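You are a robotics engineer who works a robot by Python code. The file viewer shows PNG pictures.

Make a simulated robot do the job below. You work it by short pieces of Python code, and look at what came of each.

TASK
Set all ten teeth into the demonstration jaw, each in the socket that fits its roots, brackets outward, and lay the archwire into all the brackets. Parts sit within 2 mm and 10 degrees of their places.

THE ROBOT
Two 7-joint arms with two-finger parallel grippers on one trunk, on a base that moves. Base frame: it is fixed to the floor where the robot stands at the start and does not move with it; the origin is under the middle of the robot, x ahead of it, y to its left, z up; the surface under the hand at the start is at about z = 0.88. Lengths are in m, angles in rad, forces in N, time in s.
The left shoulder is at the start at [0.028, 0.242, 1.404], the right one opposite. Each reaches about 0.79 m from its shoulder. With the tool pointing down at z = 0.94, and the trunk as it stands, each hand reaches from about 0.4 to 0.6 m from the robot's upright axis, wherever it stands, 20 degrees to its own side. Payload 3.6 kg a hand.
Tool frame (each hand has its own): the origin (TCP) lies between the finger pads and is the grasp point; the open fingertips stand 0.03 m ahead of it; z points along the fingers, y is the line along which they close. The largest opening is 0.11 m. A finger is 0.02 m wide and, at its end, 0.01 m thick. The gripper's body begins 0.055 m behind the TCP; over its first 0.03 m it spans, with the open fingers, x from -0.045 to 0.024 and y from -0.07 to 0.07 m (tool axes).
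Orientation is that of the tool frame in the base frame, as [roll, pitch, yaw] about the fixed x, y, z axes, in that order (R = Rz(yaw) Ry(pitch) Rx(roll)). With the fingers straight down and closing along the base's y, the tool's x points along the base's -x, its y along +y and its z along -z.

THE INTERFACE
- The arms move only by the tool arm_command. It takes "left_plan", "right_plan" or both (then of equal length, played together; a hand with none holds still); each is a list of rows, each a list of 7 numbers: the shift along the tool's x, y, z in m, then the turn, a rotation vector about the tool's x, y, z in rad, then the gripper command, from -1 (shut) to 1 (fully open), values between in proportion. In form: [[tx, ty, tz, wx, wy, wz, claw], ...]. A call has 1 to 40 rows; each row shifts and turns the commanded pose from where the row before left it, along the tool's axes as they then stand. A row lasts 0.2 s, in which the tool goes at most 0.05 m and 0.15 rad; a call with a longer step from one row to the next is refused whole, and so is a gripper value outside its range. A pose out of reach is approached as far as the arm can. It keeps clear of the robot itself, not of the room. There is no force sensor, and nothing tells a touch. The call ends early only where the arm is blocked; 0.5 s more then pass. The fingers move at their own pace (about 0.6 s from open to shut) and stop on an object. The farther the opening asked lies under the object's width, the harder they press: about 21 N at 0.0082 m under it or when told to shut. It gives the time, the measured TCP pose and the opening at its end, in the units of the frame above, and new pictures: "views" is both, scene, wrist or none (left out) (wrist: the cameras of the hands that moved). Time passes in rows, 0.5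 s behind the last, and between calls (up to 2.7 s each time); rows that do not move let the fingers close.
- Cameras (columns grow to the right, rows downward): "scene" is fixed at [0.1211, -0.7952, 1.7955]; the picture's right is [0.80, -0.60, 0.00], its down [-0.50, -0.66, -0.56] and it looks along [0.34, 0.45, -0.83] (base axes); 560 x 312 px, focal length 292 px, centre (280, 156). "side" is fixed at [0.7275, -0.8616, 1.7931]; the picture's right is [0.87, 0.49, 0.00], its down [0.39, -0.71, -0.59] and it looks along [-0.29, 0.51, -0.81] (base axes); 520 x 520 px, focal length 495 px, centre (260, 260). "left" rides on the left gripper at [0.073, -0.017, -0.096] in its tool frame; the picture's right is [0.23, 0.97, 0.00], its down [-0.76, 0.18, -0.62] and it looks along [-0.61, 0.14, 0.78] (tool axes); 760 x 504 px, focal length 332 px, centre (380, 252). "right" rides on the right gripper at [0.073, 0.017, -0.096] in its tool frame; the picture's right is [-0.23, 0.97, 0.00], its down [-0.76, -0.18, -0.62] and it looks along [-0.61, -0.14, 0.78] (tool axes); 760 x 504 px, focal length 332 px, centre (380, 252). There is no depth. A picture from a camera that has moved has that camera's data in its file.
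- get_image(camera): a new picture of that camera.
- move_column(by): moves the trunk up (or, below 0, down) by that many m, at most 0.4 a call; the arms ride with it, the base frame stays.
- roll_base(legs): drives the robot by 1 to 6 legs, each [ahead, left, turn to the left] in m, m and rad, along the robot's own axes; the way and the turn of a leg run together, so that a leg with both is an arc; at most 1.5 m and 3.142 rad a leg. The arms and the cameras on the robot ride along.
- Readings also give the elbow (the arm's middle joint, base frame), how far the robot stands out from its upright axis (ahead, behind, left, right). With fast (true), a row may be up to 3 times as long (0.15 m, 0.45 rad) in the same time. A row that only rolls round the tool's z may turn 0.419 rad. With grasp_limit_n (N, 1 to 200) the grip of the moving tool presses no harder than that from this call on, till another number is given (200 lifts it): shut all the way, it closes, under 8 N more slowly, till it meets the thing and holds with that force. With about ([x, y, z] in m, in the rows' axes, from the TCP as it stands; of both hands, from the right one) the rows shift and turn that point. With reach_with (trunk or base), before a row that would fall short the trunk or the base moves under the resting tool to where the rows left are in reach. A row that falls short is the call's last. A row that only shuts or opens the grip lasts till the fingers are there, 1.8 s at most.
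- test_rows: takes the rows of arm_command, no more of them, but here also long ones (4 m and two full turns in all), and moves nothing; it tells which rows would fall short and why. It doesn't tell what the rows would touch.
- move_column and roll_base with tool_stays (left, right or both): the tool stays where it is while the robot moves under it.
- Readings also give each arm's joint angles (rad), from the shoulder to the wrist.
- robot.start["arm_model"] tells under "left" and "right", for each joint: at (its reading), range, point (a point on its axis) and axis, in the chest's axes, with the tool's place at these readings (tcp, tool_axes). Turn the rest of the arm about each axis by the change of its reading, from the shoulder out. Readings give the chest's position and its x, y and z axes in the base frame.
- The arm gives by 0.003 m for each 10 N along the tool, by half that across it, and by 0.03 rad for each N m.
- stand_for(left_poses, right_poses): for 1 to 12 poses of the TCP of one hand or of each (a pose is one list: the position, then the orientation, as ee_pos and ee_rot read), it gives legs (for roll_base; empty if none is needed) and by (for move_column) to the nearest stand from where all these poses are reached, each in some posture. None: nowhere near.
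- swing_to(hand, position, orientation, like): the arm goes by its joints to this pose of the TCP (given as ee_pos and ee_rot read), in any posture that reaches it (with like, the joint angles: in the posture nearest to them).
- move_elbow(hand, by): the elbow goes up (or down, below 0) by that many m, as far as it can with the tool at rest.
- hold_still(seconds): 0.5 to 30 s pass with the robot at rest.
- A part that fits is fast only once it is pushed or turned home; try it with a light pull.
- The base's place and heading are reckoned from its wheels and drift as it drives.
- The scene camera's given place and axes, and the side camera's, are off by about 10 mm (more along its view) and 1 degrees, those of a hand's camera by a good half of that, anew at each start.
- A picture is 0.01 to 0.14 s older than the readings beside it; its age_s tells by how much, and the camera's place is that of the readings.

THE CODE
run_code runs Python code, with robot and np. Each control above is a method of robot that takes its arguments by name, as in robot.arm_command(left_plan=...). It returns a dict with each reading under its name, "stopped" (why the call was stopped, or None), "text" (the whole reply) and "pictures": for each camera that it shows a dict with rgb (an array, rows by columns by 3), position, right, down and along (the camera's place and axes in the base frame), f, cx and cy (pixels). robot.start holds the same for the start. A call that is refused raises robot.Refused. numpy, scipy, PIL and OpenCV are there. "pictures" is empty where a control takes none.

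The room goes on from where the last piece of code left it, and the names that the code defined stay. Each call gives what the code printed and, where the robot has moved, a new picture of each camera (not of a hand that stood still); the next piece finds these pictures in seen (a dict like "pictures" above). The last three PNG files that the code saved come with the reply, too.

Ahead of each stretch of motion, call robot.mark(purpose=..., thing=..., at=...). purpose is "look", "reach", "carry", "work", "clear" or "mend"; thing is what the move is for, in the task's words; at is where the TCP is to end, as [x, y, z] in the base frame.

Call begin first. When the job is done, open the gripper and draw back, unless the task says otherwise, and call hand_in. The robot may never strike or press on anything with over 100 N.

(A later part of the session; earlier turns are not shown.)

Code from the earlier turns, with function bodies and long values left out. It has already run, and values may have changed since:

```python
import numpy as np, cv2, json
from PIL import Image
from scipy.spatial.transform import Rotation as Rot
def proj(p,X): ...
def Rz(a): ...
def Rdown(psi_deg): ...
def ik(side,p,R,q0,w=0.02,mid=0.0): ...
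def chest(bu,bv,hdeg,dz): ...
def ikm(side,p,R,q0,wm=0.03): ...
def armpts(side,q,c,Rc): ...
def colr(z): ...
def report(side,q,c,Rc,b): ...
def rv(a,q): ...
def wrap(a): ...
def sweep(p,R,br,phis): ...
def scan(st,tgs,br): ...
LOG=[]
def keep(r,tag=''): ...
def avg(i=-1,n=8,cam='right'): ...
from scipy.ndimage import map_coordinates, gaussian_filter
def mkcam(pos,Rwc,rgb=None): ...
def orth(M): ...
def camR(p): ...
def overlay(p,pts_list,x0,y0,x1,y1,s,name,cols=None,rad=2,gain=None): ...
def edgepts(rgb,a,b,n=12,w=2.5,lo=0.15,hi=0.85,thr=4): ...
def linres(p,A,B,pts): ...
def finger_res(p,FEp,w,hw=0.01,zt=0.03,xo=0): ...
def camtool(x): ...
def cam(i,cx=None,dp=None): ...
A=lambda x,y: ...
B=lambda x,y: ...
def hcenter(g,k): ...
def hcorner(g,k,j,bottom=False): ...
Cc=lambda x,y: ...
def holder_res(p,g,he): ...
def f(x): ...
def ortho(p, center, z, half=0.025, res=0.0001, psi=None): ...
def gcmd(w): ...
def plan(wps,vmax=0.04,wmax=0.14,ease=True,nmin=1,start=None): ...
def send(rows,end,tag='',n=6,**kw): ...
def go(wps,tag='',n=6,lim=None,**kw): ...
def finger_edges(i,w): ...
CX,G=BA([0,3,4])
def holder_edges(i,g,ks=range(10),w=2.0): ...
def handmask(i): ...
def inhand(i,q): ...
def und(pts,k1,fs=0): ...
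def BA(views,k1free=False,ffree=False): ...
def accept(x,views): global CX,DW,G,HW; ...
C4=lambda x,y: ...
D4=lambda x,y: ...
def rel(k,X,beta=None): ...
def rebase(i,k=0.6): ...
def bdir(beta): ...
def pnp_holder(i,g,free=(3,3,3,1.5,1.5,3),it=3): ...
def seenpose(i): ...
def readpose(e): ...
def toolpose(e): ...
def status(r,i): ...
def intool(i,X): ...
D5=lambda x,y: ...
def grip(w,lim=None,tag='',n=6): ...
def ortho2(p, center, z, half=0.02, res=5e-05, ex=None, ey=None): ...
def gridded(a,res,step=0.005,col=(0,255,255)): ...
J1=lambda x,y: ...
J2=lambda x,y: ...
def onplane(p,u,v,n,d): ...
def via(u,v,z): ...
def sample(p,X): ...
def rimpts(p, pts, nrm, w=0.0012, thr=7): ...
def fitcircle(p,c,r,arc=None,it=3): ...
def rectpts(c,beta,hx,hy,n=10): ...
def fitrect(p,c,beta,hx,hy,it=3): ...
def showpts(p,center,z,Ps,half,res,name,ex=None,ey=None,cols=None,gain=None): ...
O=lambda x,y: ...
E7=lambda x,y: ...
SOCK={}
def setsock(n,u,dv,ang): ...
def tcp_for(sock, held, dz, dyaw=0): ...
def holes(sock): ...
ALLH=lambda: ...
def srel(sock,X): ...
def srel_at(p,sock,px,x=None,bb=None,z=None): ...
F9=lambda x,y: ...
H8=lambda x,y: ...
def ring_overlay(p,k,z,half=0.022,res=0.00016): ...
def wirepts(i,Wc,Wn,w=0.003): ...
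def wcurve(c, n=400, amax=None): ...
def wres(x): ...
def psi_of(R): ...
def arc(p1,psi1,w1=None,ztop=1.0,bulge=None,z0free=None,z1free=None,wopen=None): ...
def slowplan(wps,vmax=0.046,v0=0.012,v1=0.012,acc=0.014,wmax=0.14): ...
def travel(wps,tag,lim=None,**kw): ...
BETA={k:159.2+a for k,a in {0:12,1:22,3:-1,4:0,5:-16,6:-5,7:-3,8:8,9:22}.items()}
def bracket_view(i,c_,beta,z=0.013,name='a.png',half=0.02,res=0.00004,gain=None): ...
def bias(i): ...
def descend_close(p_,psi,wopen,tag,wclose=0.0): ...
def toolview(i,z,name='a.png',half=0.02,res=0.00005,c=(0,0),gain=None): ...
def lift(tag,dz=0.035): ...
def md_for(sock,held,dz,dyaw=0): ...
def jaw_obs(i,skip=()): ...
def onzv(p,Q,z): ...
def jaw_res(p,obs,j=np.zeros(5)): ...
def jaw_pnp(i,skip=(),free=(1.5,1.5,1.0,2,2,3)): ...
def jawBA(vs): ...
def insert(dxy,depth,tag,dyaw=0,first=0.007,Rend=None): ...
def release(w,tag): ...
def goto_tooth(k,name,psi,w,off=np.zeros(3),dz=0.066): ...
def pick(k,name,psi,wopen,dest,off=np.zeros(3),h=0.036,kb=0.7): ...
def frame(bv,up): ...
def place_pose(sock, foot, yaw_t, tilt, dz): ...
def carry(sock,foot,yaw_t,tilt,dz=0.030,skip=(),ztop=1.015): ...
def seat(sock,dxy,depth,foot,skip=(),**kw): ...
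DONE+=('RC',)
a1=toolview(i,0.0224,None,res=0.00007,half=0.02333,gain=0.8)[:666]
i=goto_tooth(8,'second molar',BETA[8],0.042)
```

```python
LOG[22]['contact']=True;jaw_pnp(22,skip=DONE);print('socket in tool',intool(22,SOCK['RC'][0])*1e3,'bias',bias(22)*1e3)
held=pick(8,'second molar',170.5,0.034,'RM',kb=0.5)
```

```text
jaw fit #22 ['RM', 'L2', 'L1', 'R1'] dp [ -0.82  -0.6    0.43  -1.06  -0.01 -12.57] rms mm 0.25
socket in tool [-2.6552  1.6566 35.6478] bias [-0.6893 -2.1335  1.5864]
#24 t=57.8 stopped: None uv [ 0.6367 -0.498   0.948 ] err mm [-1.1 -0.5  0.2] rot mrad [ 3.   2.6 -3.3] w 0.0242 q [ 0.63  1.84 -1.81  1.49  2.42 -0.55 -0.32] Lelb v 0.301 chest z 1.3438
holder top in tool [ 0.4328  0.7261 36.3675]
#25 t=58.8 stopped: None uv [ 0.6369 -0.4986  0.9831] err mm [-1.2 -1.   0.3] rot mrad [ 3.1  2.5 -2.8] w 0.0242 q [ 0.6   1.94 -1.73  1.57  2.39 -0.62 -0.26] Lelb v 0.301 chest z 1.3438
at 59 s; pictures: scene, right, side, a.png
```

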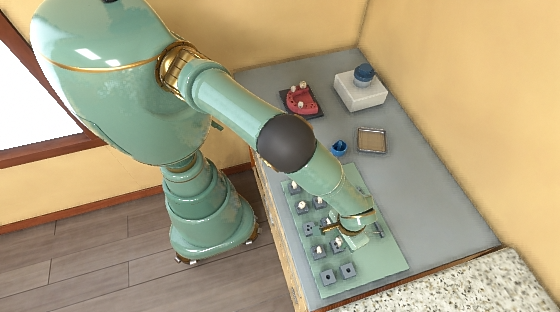

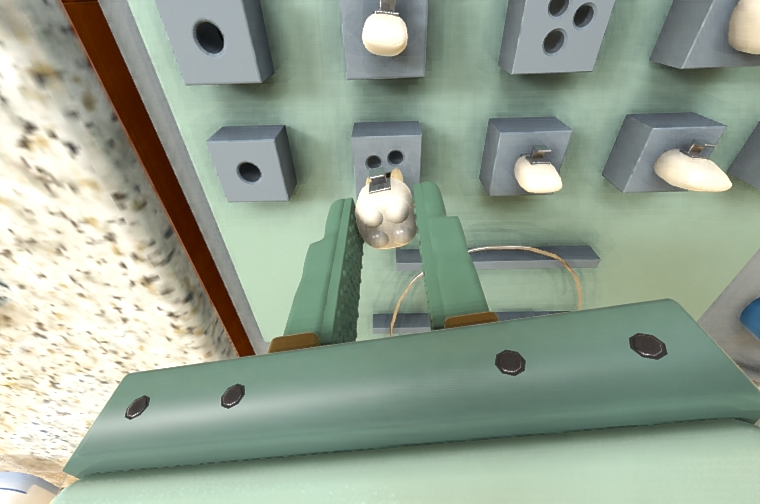

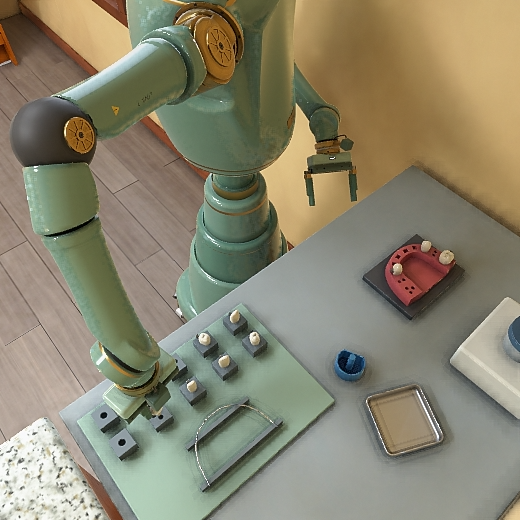

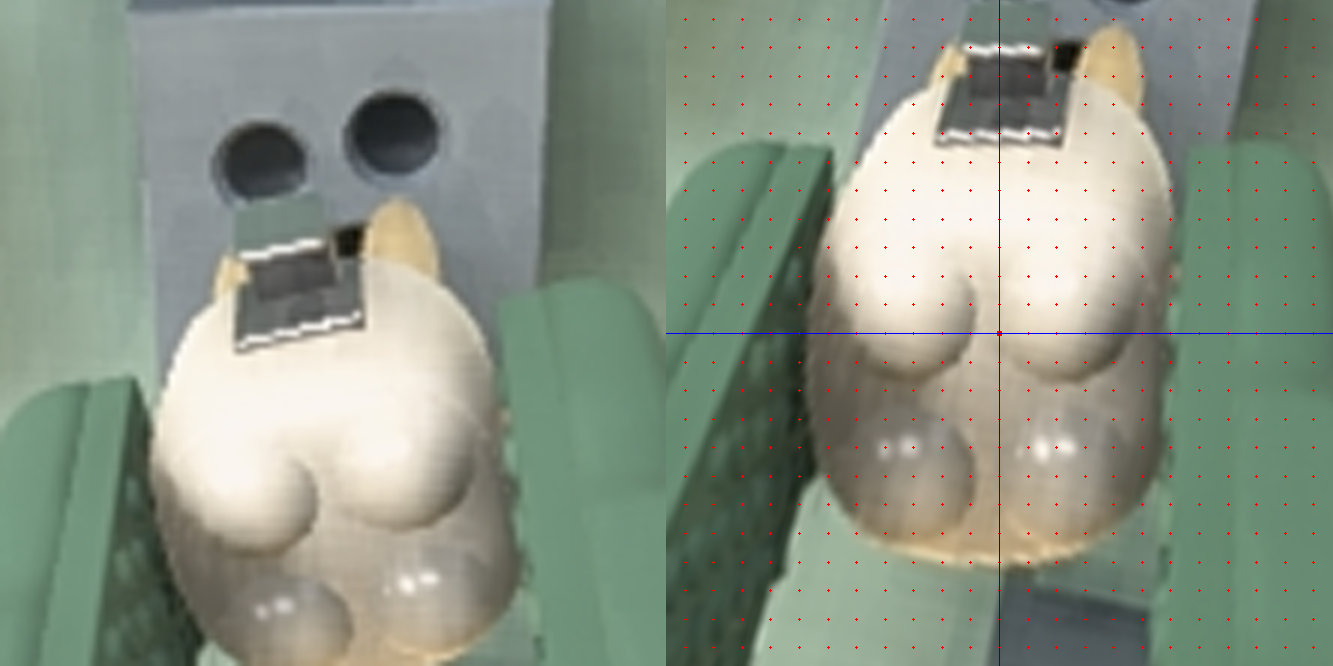

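```python
foot=[0.0003,0.0001,0.0364]
i=carry('RM',foot,1.0,(0,0),dz=0.029,skip=DONE)
```

```text
#26 t=62.6 stopped: None uv [0.764  0.047  0.9879] err mm [ 0.5 -0.2  1. ] rot mrad [ 3.1 -3.9  0.3] w 0.0242 q [ 0.81  0.68 -0.86  1.5   1.64 -2.01  0.35] Lelb v 0.303 chest z 1.3452
jaw fit #26 ['RP', 'RP', 'L2', 'R2', 'L1', 'R1'] dp [ 0.25 -0.65 -0.39 -0.31 -0.69 -1.03] rms mm 0.37
bias [ 0.4392 -0.7352  0.0148] socket minus foot, tool axes [-0.3305  0.831  29.0136]
at 63 s; pictures: scene, right, side, a.png
```

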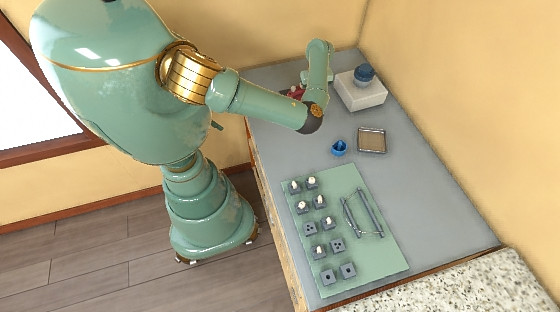

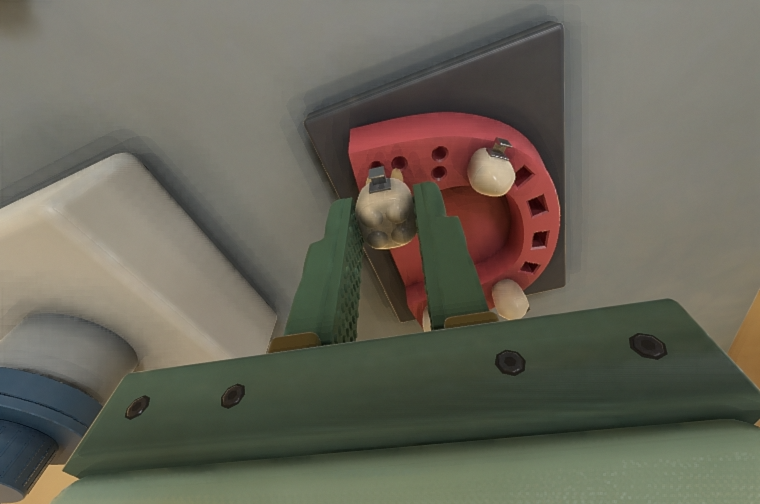

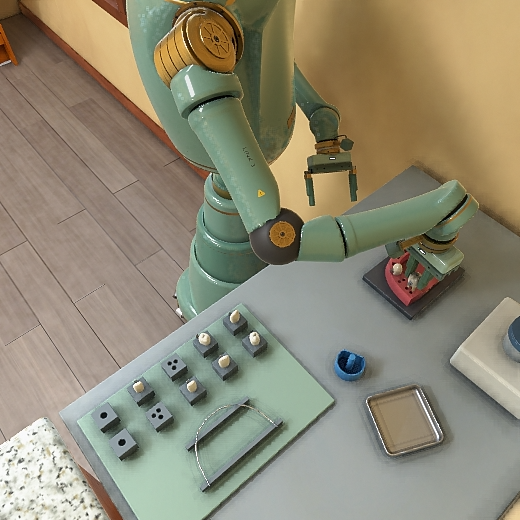

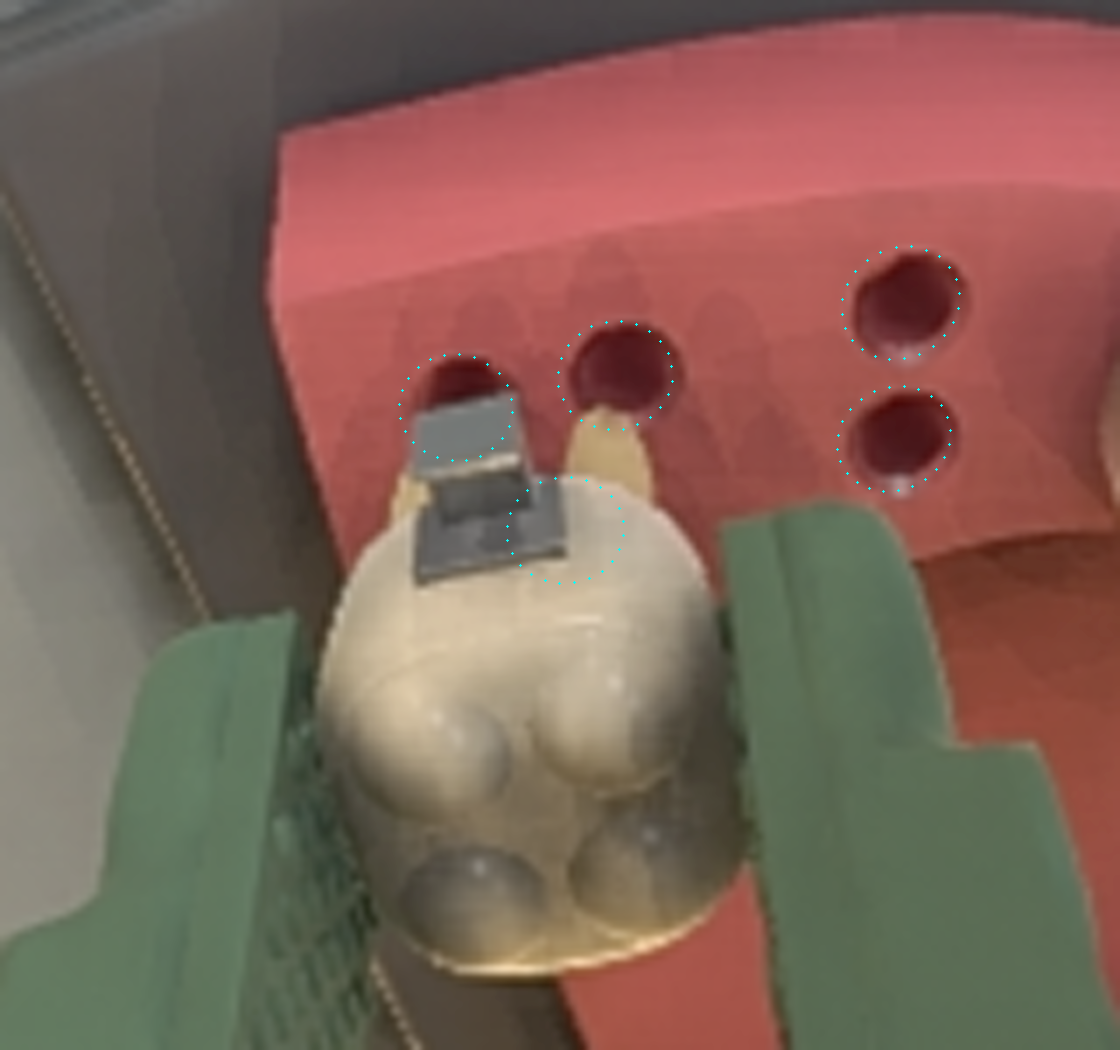

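```python
i=seat('RM',(-0.3,1.3),0.0303,foot,DONE)
```

```text
#27 t=63.9 stopped: None uv [0.7621 0.048  0.9581] err mm [0.1 0.6 1.5] rot mrad [ 5.1 -3.4 -2.2] w 0.0242 q [ 0.77  0.65 -0.86  1.44  1.55 -1.92  0.28] Lelb v 0.303 chest z 1.3452
jaw fit #27 ['RP', 'L2', 'R2', 'L1', 'R1'] dp [ -0.62  -0.96   0.03  -2.26   1.33 -11.29] rms mm 0.4
bias [-0.5211 -0.4075  1.5472] socket in tool [ 0.1077 -1.4563 36.6479] foot [ 0.3  0.1 36.4]
at 64 s; pictures: scene, right, side, a.png
```

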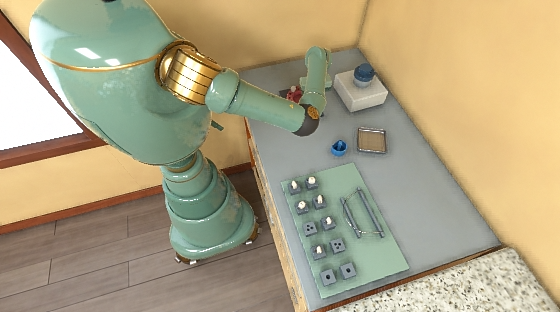

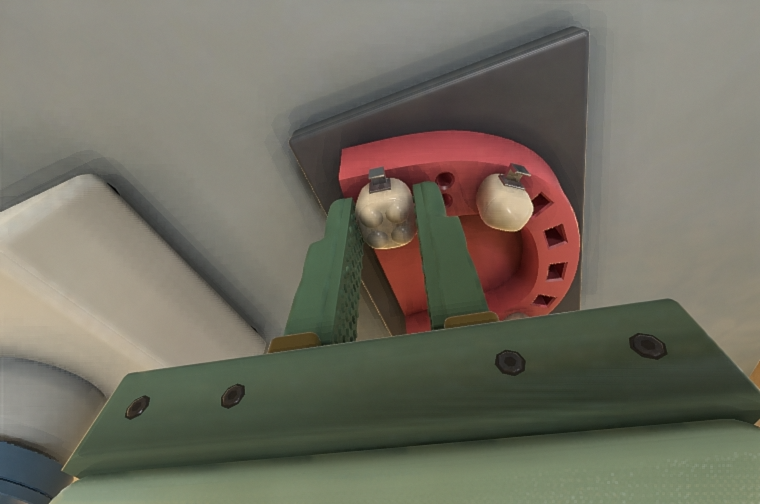

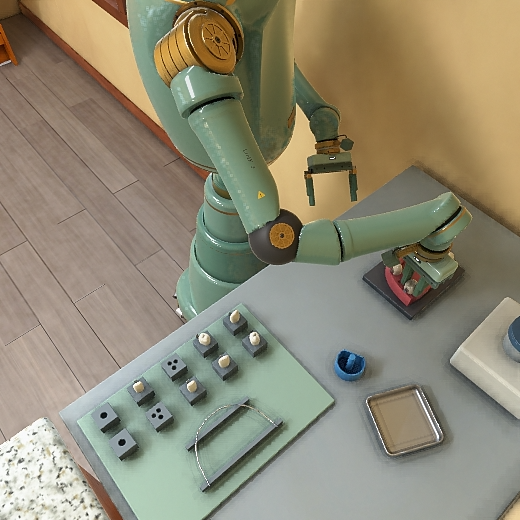

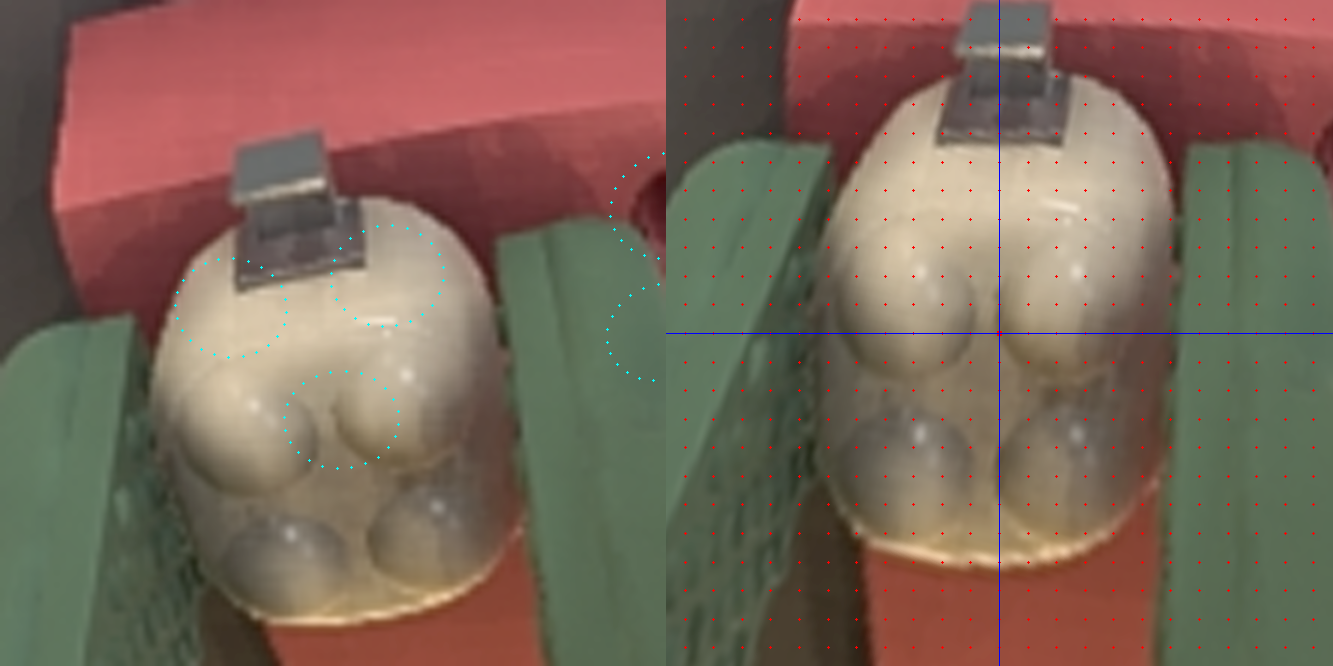

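```python
DONE+=('RM',)
i=release(0.035,'second molar');LOG[i]['contact']=True;a1=toolview(i,0.0234,None,res=0.00007,half=0.02333,gain=0.8)[:666]
i=goto_tooth(6,'first central incisor',BETA[6],0.036)
Image.fromarray(np.concatenate([a1,bracket_view(i,hcenter(G,6)[0],BETA[6],name=None,res=0.00007,half=0.02333)[:666]],1)).save('a.png')
```

```text
#28 t=64.7 stopped: None uv [0.7618 0.0472 0.9563] err mm [-0.6 -0.1 -0.3] rot mrad [-1.6  3.  -0.4] w 0.0353 q [ 0.77  0.65 -0.87  1.44  1.55 -1.93  0.28] Lelb v 0.303 chest z 1.3451
#29 t=68.1 stopped: None uv [ 0.637  -0.3481  0.9783] err mm [-0.6 -0.1  0.5] rot mrad [-2.7  1.9 -3.7] w 0.0353 q [ 0.19  1.92 -1.23  2.    1.63 -0.54  1.01] Lelb v 0.303 chest z 1.3451
(array([ 0.4807, -0.1179, -0.3021,  0.1534,  0.3334, -2.1681]), np.float64(0.552299077481647), 276) bias [ 0.2327 -0.162  -0.1215]
at 68 s; pictures: scene, right, side, a.png
```

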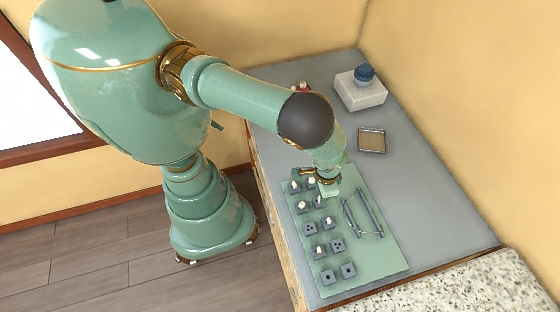

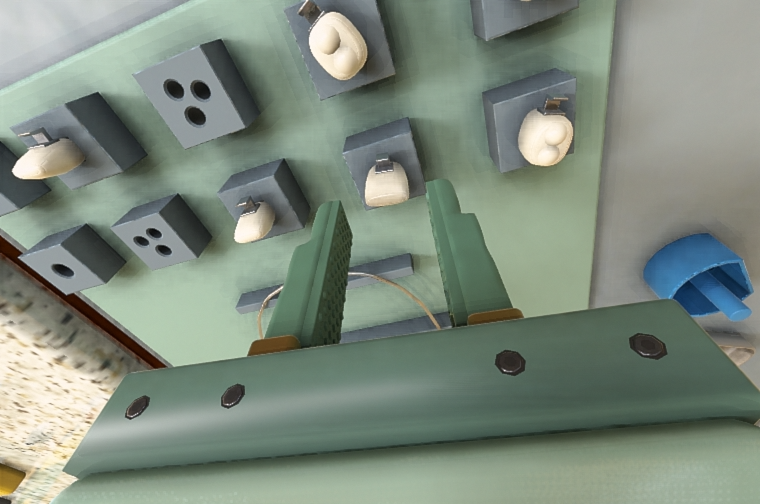

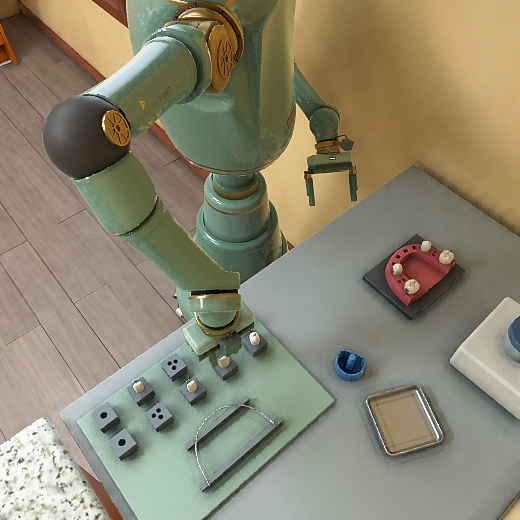

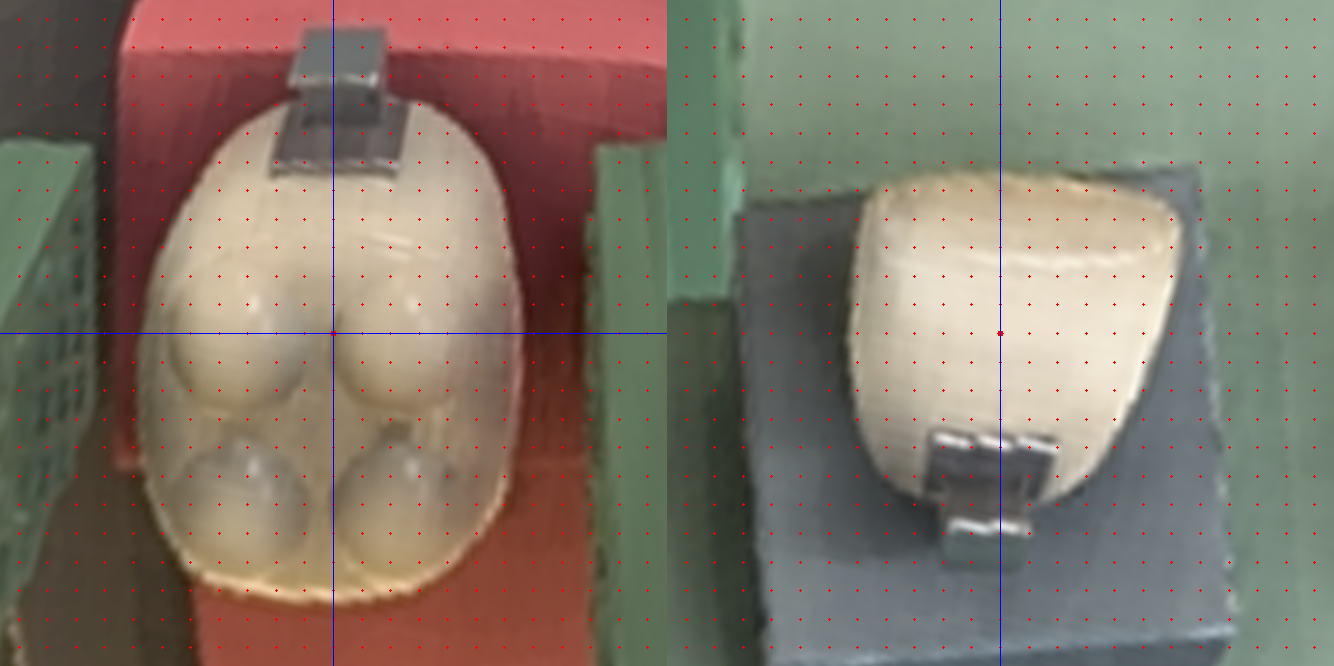

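```python
held=pick(6,'first central incisor',150.8,0.029,'L1',h=0.037,kb=0.5)
```

```text
#30 t=69.7 stopped: None uv [ 0.6374 -0.349   0.9493] err mm [-0.5 -1.3  0.4] rot mrad [1.1 3.7 1.4] w 0.0198 q [ 0.17  1.84 -1.24  1.93  1.57 -0.52  1.1 ] Lelb v 0.303 chest z 1.3452
holder top in tool [-0.5339  1.1963 37.6893]
#31 t=70.7 stopped: None uv [ 0.6368 -0.3475  0.9835] err mm [-0.5  0.4 -0.4] rot mrad [0.7 4.6 1.5] w 0.0198 q [ 0.18  1.94 -1.23  2.    1.67 -0.54  1.04] Lelb v 0.303 chest z 1.3451
at 71 s; pictures: scene, right, side, a.png
```

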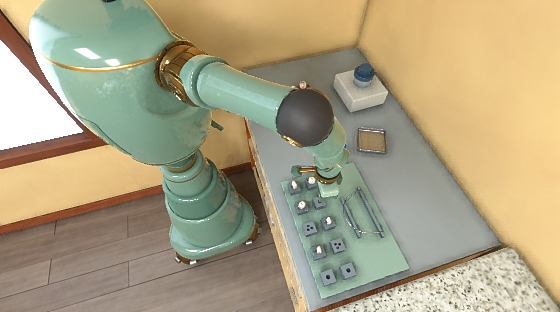

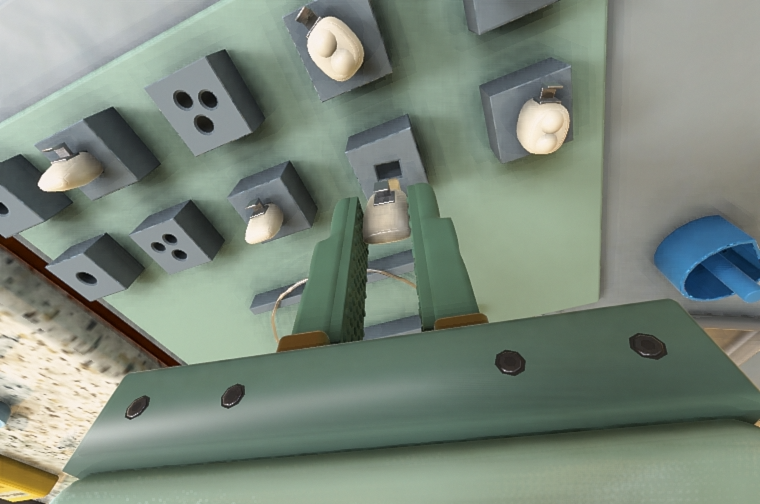

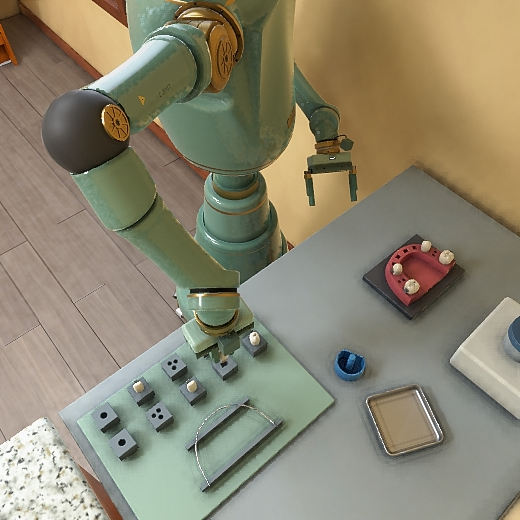

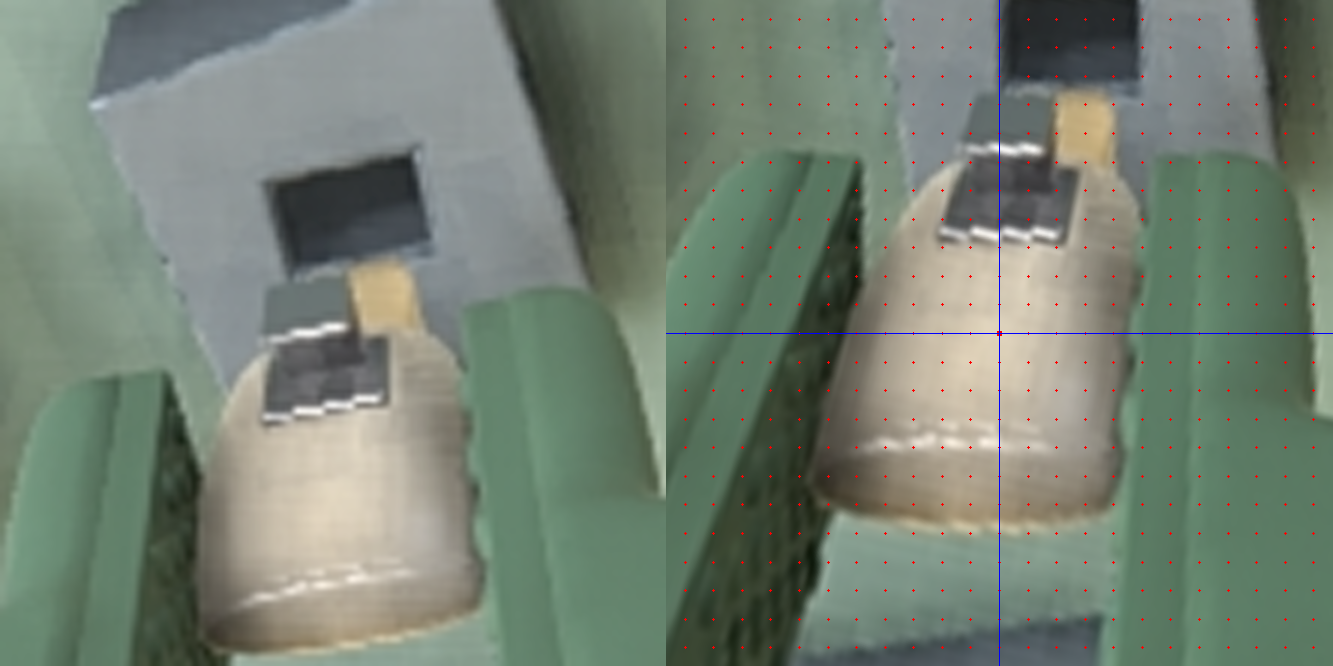

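```python
foot=[-0.0004,0.0004,0.0377]
i=carry('L1',foot,0.5,(0,1.0),dz=0.029,skip=DONE)
```

```text
#32 t=74.1 stopped: None uv [0.6914 0.117  0.9899] err mm [ 0.2 -1.   1.7] rot mrad [-1.4  4.6 -0.7] w 0.0198 q [ 0.82  0.51 -0.93  1.6   1.66 -2.17  2.3 ] Lelb v 0.3 chest z 1.3433
jaw fit #32 ['LP', 'LP', 'L2', 'R2', 'R1'] dp [-0.6  -0.38  1.08 -0.26 -0.13 -0.48] rms mm 0.24
bias [-0.5032 -0.7889  1.7597] socket minus foot, tool axes [-0.1077  1.5806 30.7352]
at 74 s; pictures: scene, right, side, a.png
```

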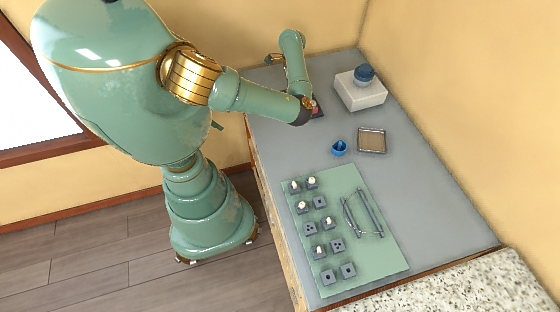

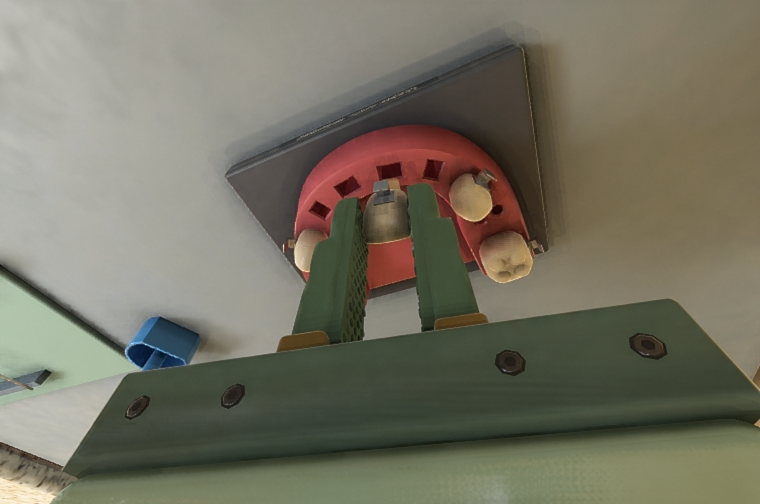

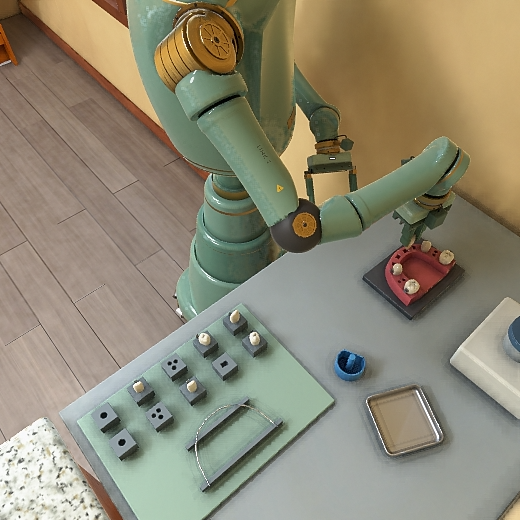

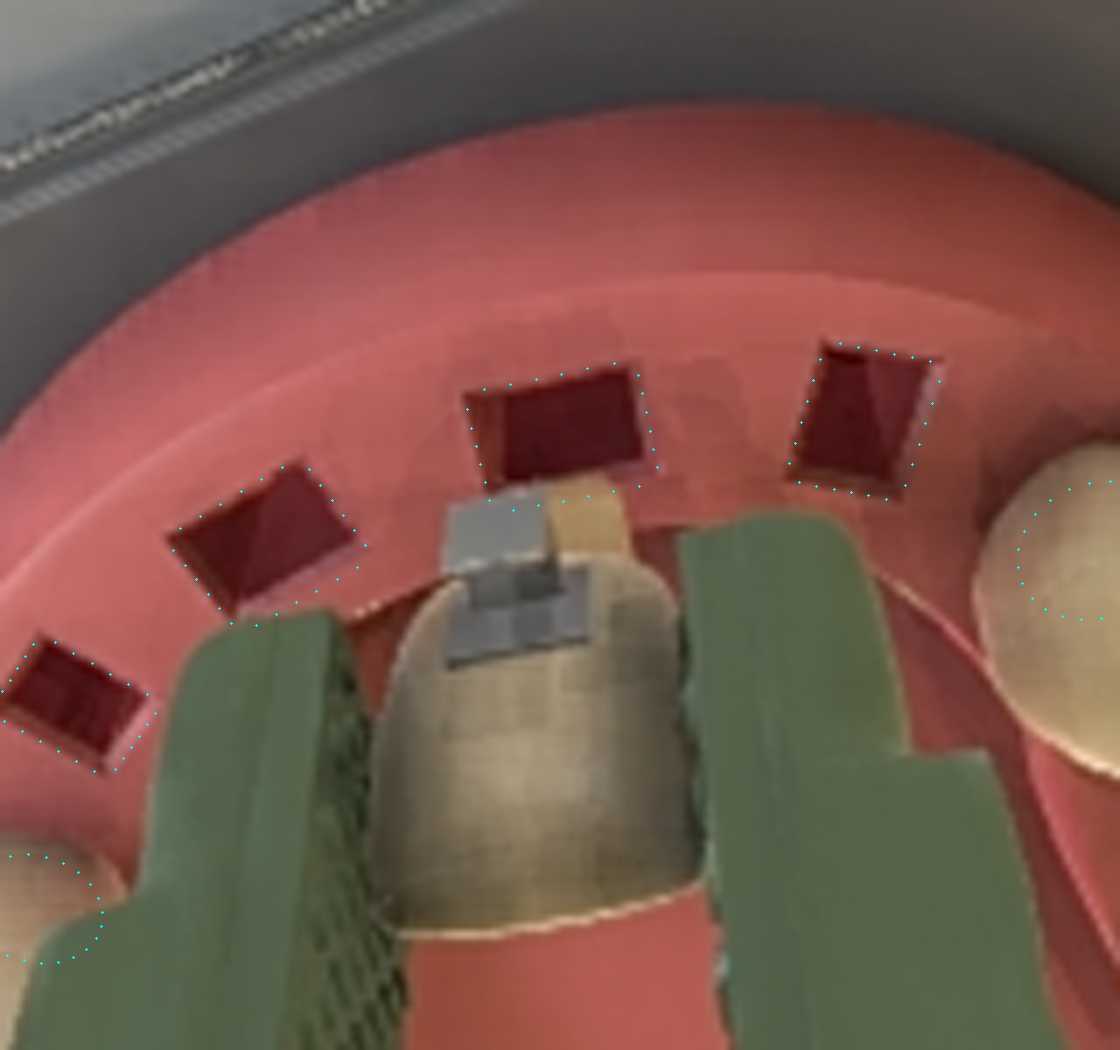

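```python
i=seat('L1',(-0.1,0.9),0.0308,foot,DONE)
```

```text
#33 t=75.2 stopped: None uv [0.6906 0.1174 0.9598] err mm [-0.9 -1.1  2.4] rot mrad [-3.4 -0.8 -1. ] w 0.0196 q [ 0.76  0.47 -0.9   1.53  1.54 -2.1   2.21] Lelb v 0.301 chest z 1.344
jaw fit #33 ['LP', 'L2', 'R2'] dp [ 0.22  0.44  0.58  0.24 -0.69  2.63] rms mm 0.25
bias [-0.6826 -0.658   2.9819] socket in tool [-0.4449  0.5082 38.882 ] foot [-0.4  0.4 37.7]
at 75 s; pictures: scene, right, side, a.png
```

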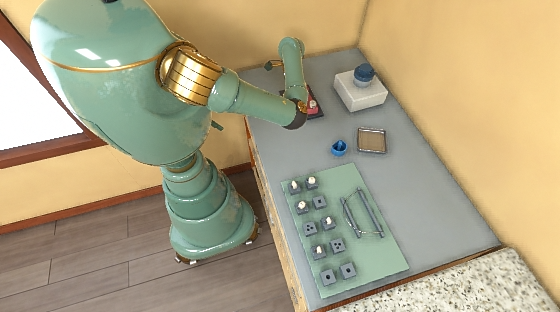

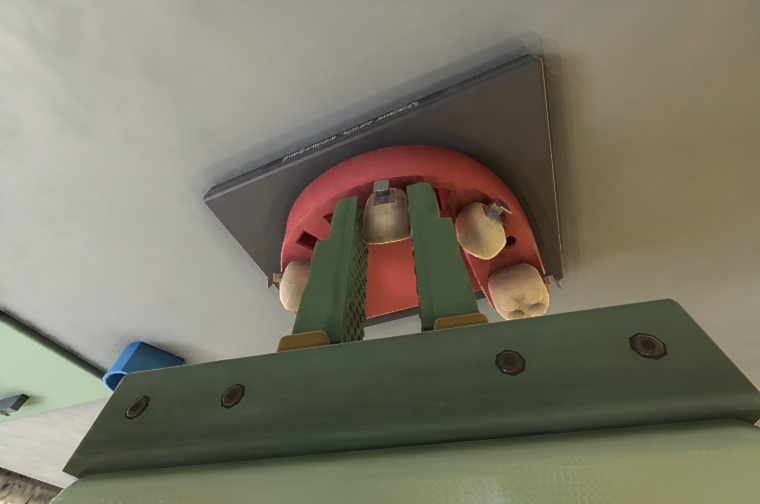

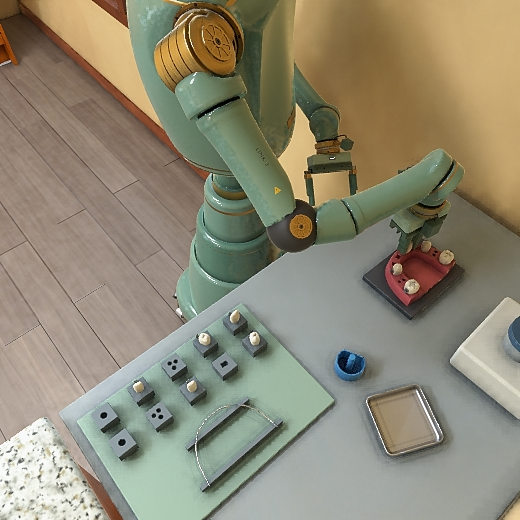

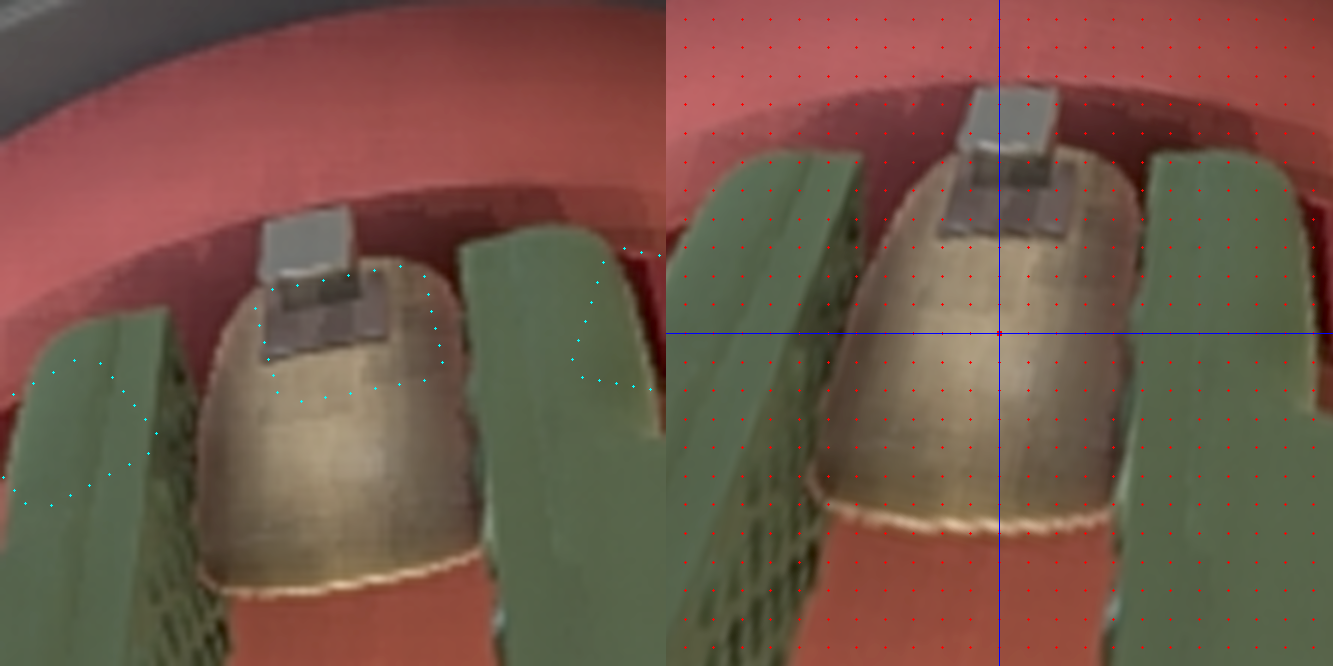

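```python
for k in(13,19,25,31): pnp_holder(k,G)
present={0:[0,3,4,5,7,11,12,13,17,18,19,23,24,25,29,30,31],}
allv=present[0];last={4:11,9:17,8:23,6:29,2:5}
def toothmask(i):
    e=LOG[i]
    if 'tm' not in e:
        im=e['p']['rgb'].astype(np.float32);m=(im[...,0]-im[...,1]>1)&(im[...,0]-im[...,2]>8)|(im.min(2)>205)
        m=cv2.morphologyEx(m.astype(np.uint8),cv2.MORPH_CLOSE,np.ones((5,5),np.uint8));e['tm']=np.maximum(m,handmask(i)).astype(np.float32)
    return e['tm']
def hull(k,beta):
    gb=np.arange(-15,15.01,.4);gz=np.arange(0,36,.4);Bm,Xm,Zm=np.meshgrid(gb,gb,gz,indexing='ij')
    X=hcenter(G,k)[0]+(Bm[...,None]*bdir(beta)+Xm[...,None]*bdir(beta+90)+Zm[...,None]*np.array([0,0,1.]))*1e-3;miss=np.zeros(Bm.shape);n=0
    for i in allv:
        if i>last.get(k,99): continue
        p=cam(i)
        if (hcenter(G,k)[0]-p['position'])@p['along']<0.05: continue
        q=proj(p,X)-.5;miss+=map_coordinates(toothmask(i),[q[...,1],q[...,0]],order=1,cval=1)<0.5;n+=1
    return gb,gz,miss<=0
tiles=[]
for k,bt in((0,171),(6,150.8),(3,158),(7,156),(1,181),(5,143),(9,184.5),(8,170.5)):
    gb,gz,H=hull(k,bt);zs=gz[H.any((0,1))]
    print(k,'top',zs.max().round(1),'MD width at z',{z:round(float(H[:,:,int(z/.4)].any(0).sum()*.4),1) for z in(4,8,12,16,20,24)},'LL',{z:round(float(H[:,:,int(z/.4)].any(1).sum()*.4),1) for z in(8,12,16,20,24)})
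    tiles.append(np.concatenate([H.any(0).T[::-1],H.any(1).T[::-1]],0).astype(np.uint8)*255)
Image.fromarray(cv2.resize(np.concatenate(tiles,1),None,fx=2.2,fy=2.2,interpolation=cv2.INTER_NEAREST)).save('a.png')
```

```text
0 top 35.6 MD width at z {4: 22.4, 8: 23.2, 12: 23.2, 16: 23.2, 20: 23.2, 24: 22.8} LL {8: 21.6, 12: 22.0, 16: 22.4, 20: 19.2, 24: 16.8}
6 top 35.6 MD width at z {4: 21.2, 8: 22.4, 12: 22.8, 16: 22.8, 20: 22.4, 24: 21.6} LL {8: 16.8, 12: 18.8, 16: 19.6, 20: 16.4, 24: 15.6}
3 top 30.8 MD width at z {4: 16.0, 8: 17.6, 12: 17.6, 16: 17.6, 20: 17.2, 24: 16.0} LL {8: 14.0, 12: 14.4, 16: 14.0, 20: 11.6, 24: 9.2}
7 top 30.8 MD width at z {4: 16.0, 8: 19.2, 12: 21.2, 16: 20.8, 20: 19.2, 24: 16.4} LL {8: 14.4, 12: 14.4, 16: 15.6, 20: 14.0, 24: 11.2}
1 top 32.0 MD width at z {4: 18.0, 8: 20.0, 12: 19.6, 16: 19.2, 20: 16.8, 24: 11.6} LL {8: 27.2, 12: 24.8, 16: 23.2, 20: 22.4, 24: 18.0}
5 top 35.6 MD width at z {4: 22.4, 8: 22.4, 12: 22.0, 16: 20.8, 20: 19.2, 24: 16.8} LL {8: 24.4, 12: 24.8, 16: 26.8, 20: 24.8, 24: 22.4}
9 top 35.6 MD width at z {4: 21.2, 8: 21.6, 12: 21.2, 16: 20.4, 20: 18.8, 24: 16.8} LL {8: 19.2, 12: 20.8, 16: 21.6, 20: 22.8, 24: 20.4}
8 top 32.0 MD width at z {4: 24.4, 8: 26.0, 12: 26.8, 16: 25.6, 20: 21.6, 24: 14.8} LL {8: 28.8, 12: 29.6, 16: 28.8, 20: 26.0, 24: 21.6}
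at 75 s; pictures: a.png
```

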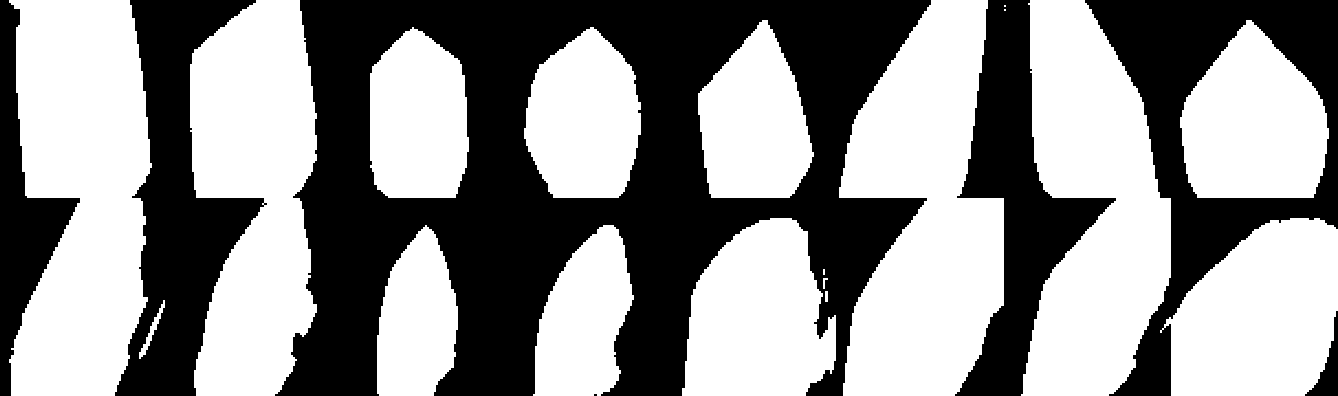

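```python
def topz(i,c_):
    p=cam(i);zs=np.arange(10,45,.1);q=proj(p,c_+zs[:,None]*np.array([0,0,1e-3]))-.5;im=p['rgb'].astype(np.float32)
    Cc_=sample(p,c_+zs[:,None]*np.array([0,0,1e-3]));ref=Cc_[:20].mean(0);ch=Cc_/Cc_.sum(1,keepdims=True);d=np.linalg.norm(ch-ref/ref.sum(),axis=1)
    j=np.argmax(d>0.06);dv=c_+[0,0,.028]-p['position'];return round(float(zs[j]),1),round(float(np.degrees(np.arctan2(np.linalg.norm(dv[:2]),-dv[2]))))
for i_,k in((17,3),(23,6),(25,6),(29,3),(31,3),(3,0),(3,6),(3,5),(17,7)): print('T',k,'view',i_,topz(i_,hcenter(G,k)[0]))
for i_,s_ in((20,'LC'),(26,'LC'),(26,'RC'),(27,'RC'),(32,'LC'),(33,'LC'),(32,'LM'),(15,'LM')): print(s_,'view',i_,topz(i_,SOCK[s_][0]))
DONE+=('L1',)
i=release(0.031,'first central incisor');LOG[i]['contact']=True;jaw_pnp(i,skip=DONE);a1=bracket_view(i,SOCK['L1'][0],SOCK['L1'][1],name=None,res=0.00007,half=0.02333,gain=0.8)[:666]
i=goto_tooth(0,'second central incisor',BETA[0],0.036)
Image.fromarray(np.concatenate([a1,bracket_view(i,hcenter(G,0)[0],BETA[0],name=None,res=0.00007,half=0.02333)[:666]],1)).save('a.png')
```

```text
T 3 view 17 (10.0, 35)
T 6 view 23 (10.0, 51)
T 6 view 25 (10.0, 50)
T 3 view 29 (31.3, 52)
T 3 view 31 (31.5, 51)
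T 0 view 3 (10.0, 47)
T 6 view 3 (10.0, 39)
T 5 view 3 (10.0, 49)
T 7 view 17 (10.0, 54)
LC view 20 (40.1, 50)
LC view 26 (27.4, 54)
RC view 26 (33.0, 33)
RC view 27 (31.5, 40)
LC view 32 (32.1, 35)
LC view 33 (30.0, 42)
LM view 32 (29.8, 47)
LM view 15 (30.9, 43)
#34 t=75.8 stopped: None uv [0.6909 0.1184 0.9578] err mm [-0.3 -0.3  0.4] rot mrad [-4.  -1.2 -1.7] w 0.0313 q [ 0.76  0.47 -0.9   1.53  1.53 -2.1   2.21] Lelb v 0.303 chest z 1.3437
jaw fit #34 ['LP'] dp [ 0.26 -0.1   0.38 -0.01 -0.23 -0.05] rms mm 0.19
#35 t=79.0 stopped: None uv [ 0.5753 -0.2728  0.9761] err mm [-0.6  0.  -1.7] rot mrad [-1.6 -1.6 -6.4] w 0.0359 q [-0.    1.91 -1.07  2.31  1.05 -0.64  1.47] Lelb v 0.303 chest z 1.3434
(array([ 0.5535,  0.2199, -1.04  ,  0.4504, -1.056 , -4.0387]), np.float64(0.38365190278420364), 244) bias [ 0.3086  0.2227 -1.7314]
at 79 s; pictures: scene, right, side, a.png
```

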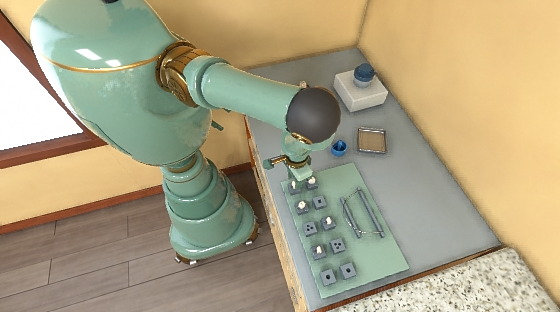

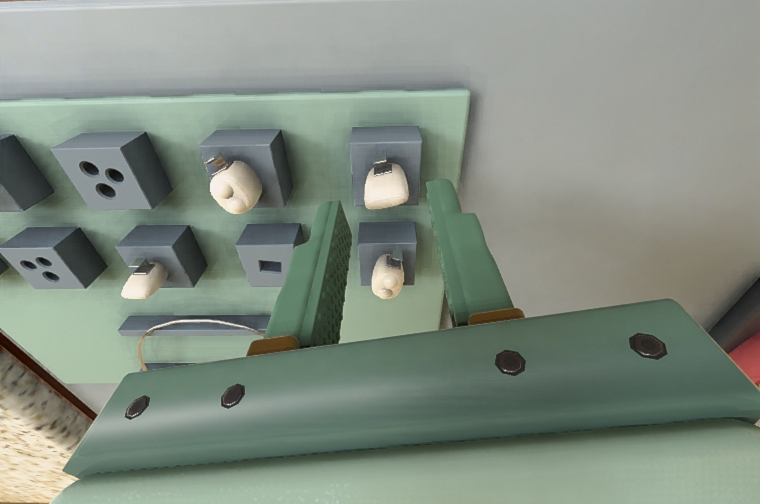

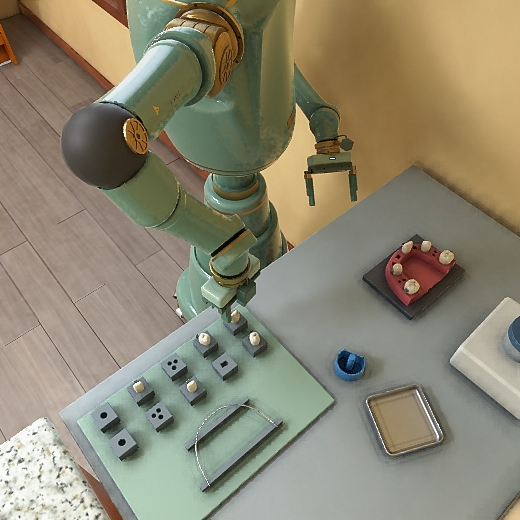

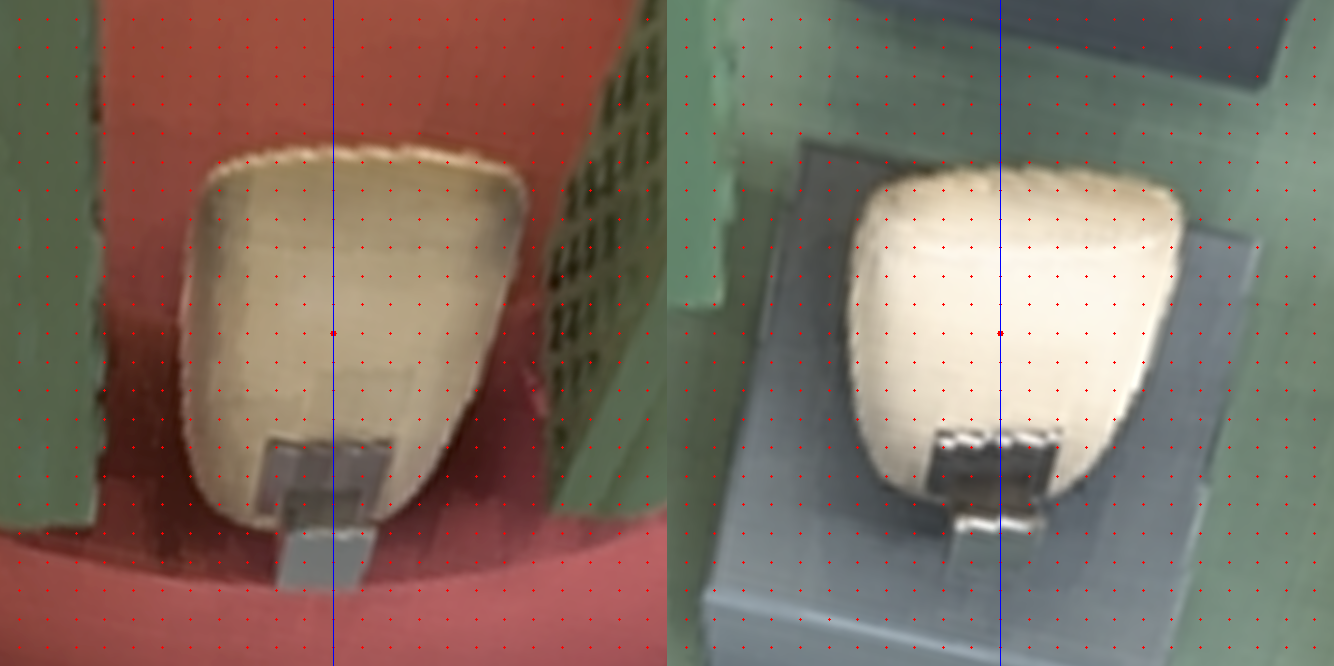

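```python
held=pick(0,'second central incisor',171.0,0.029,'R1',h=0.0445,kb=0.5)
```

```text
#36 t=80.5 stopped: None uv [ 0.575  -0.2732  0.9563] err mm [-0.8 -0.2 -1. ] rot mrad [-0.3 -1.9 -3.1] w 0.0195 q [-0.01  1.84 -1.08  2.26  1.01 -0.66  1.48] Lelb v 0.303 chest z 1.3434
holder top in tool [-0.5912  0.4153 44.8254]
#37 t=81.5 stopped: None uv [ 0.5743 -0.2733  0.9913] err mm [-1.5  0.  -0.9] rot mrad [-1.8 -1.3 -3. ] w 0.0195 q [-0.    1.97 -1.07  2.35  1.08 -0.61  1.45] Lelb v 0.303 chest z 1.3434
at 82 s; pictures: scene, right, side, a.png
```

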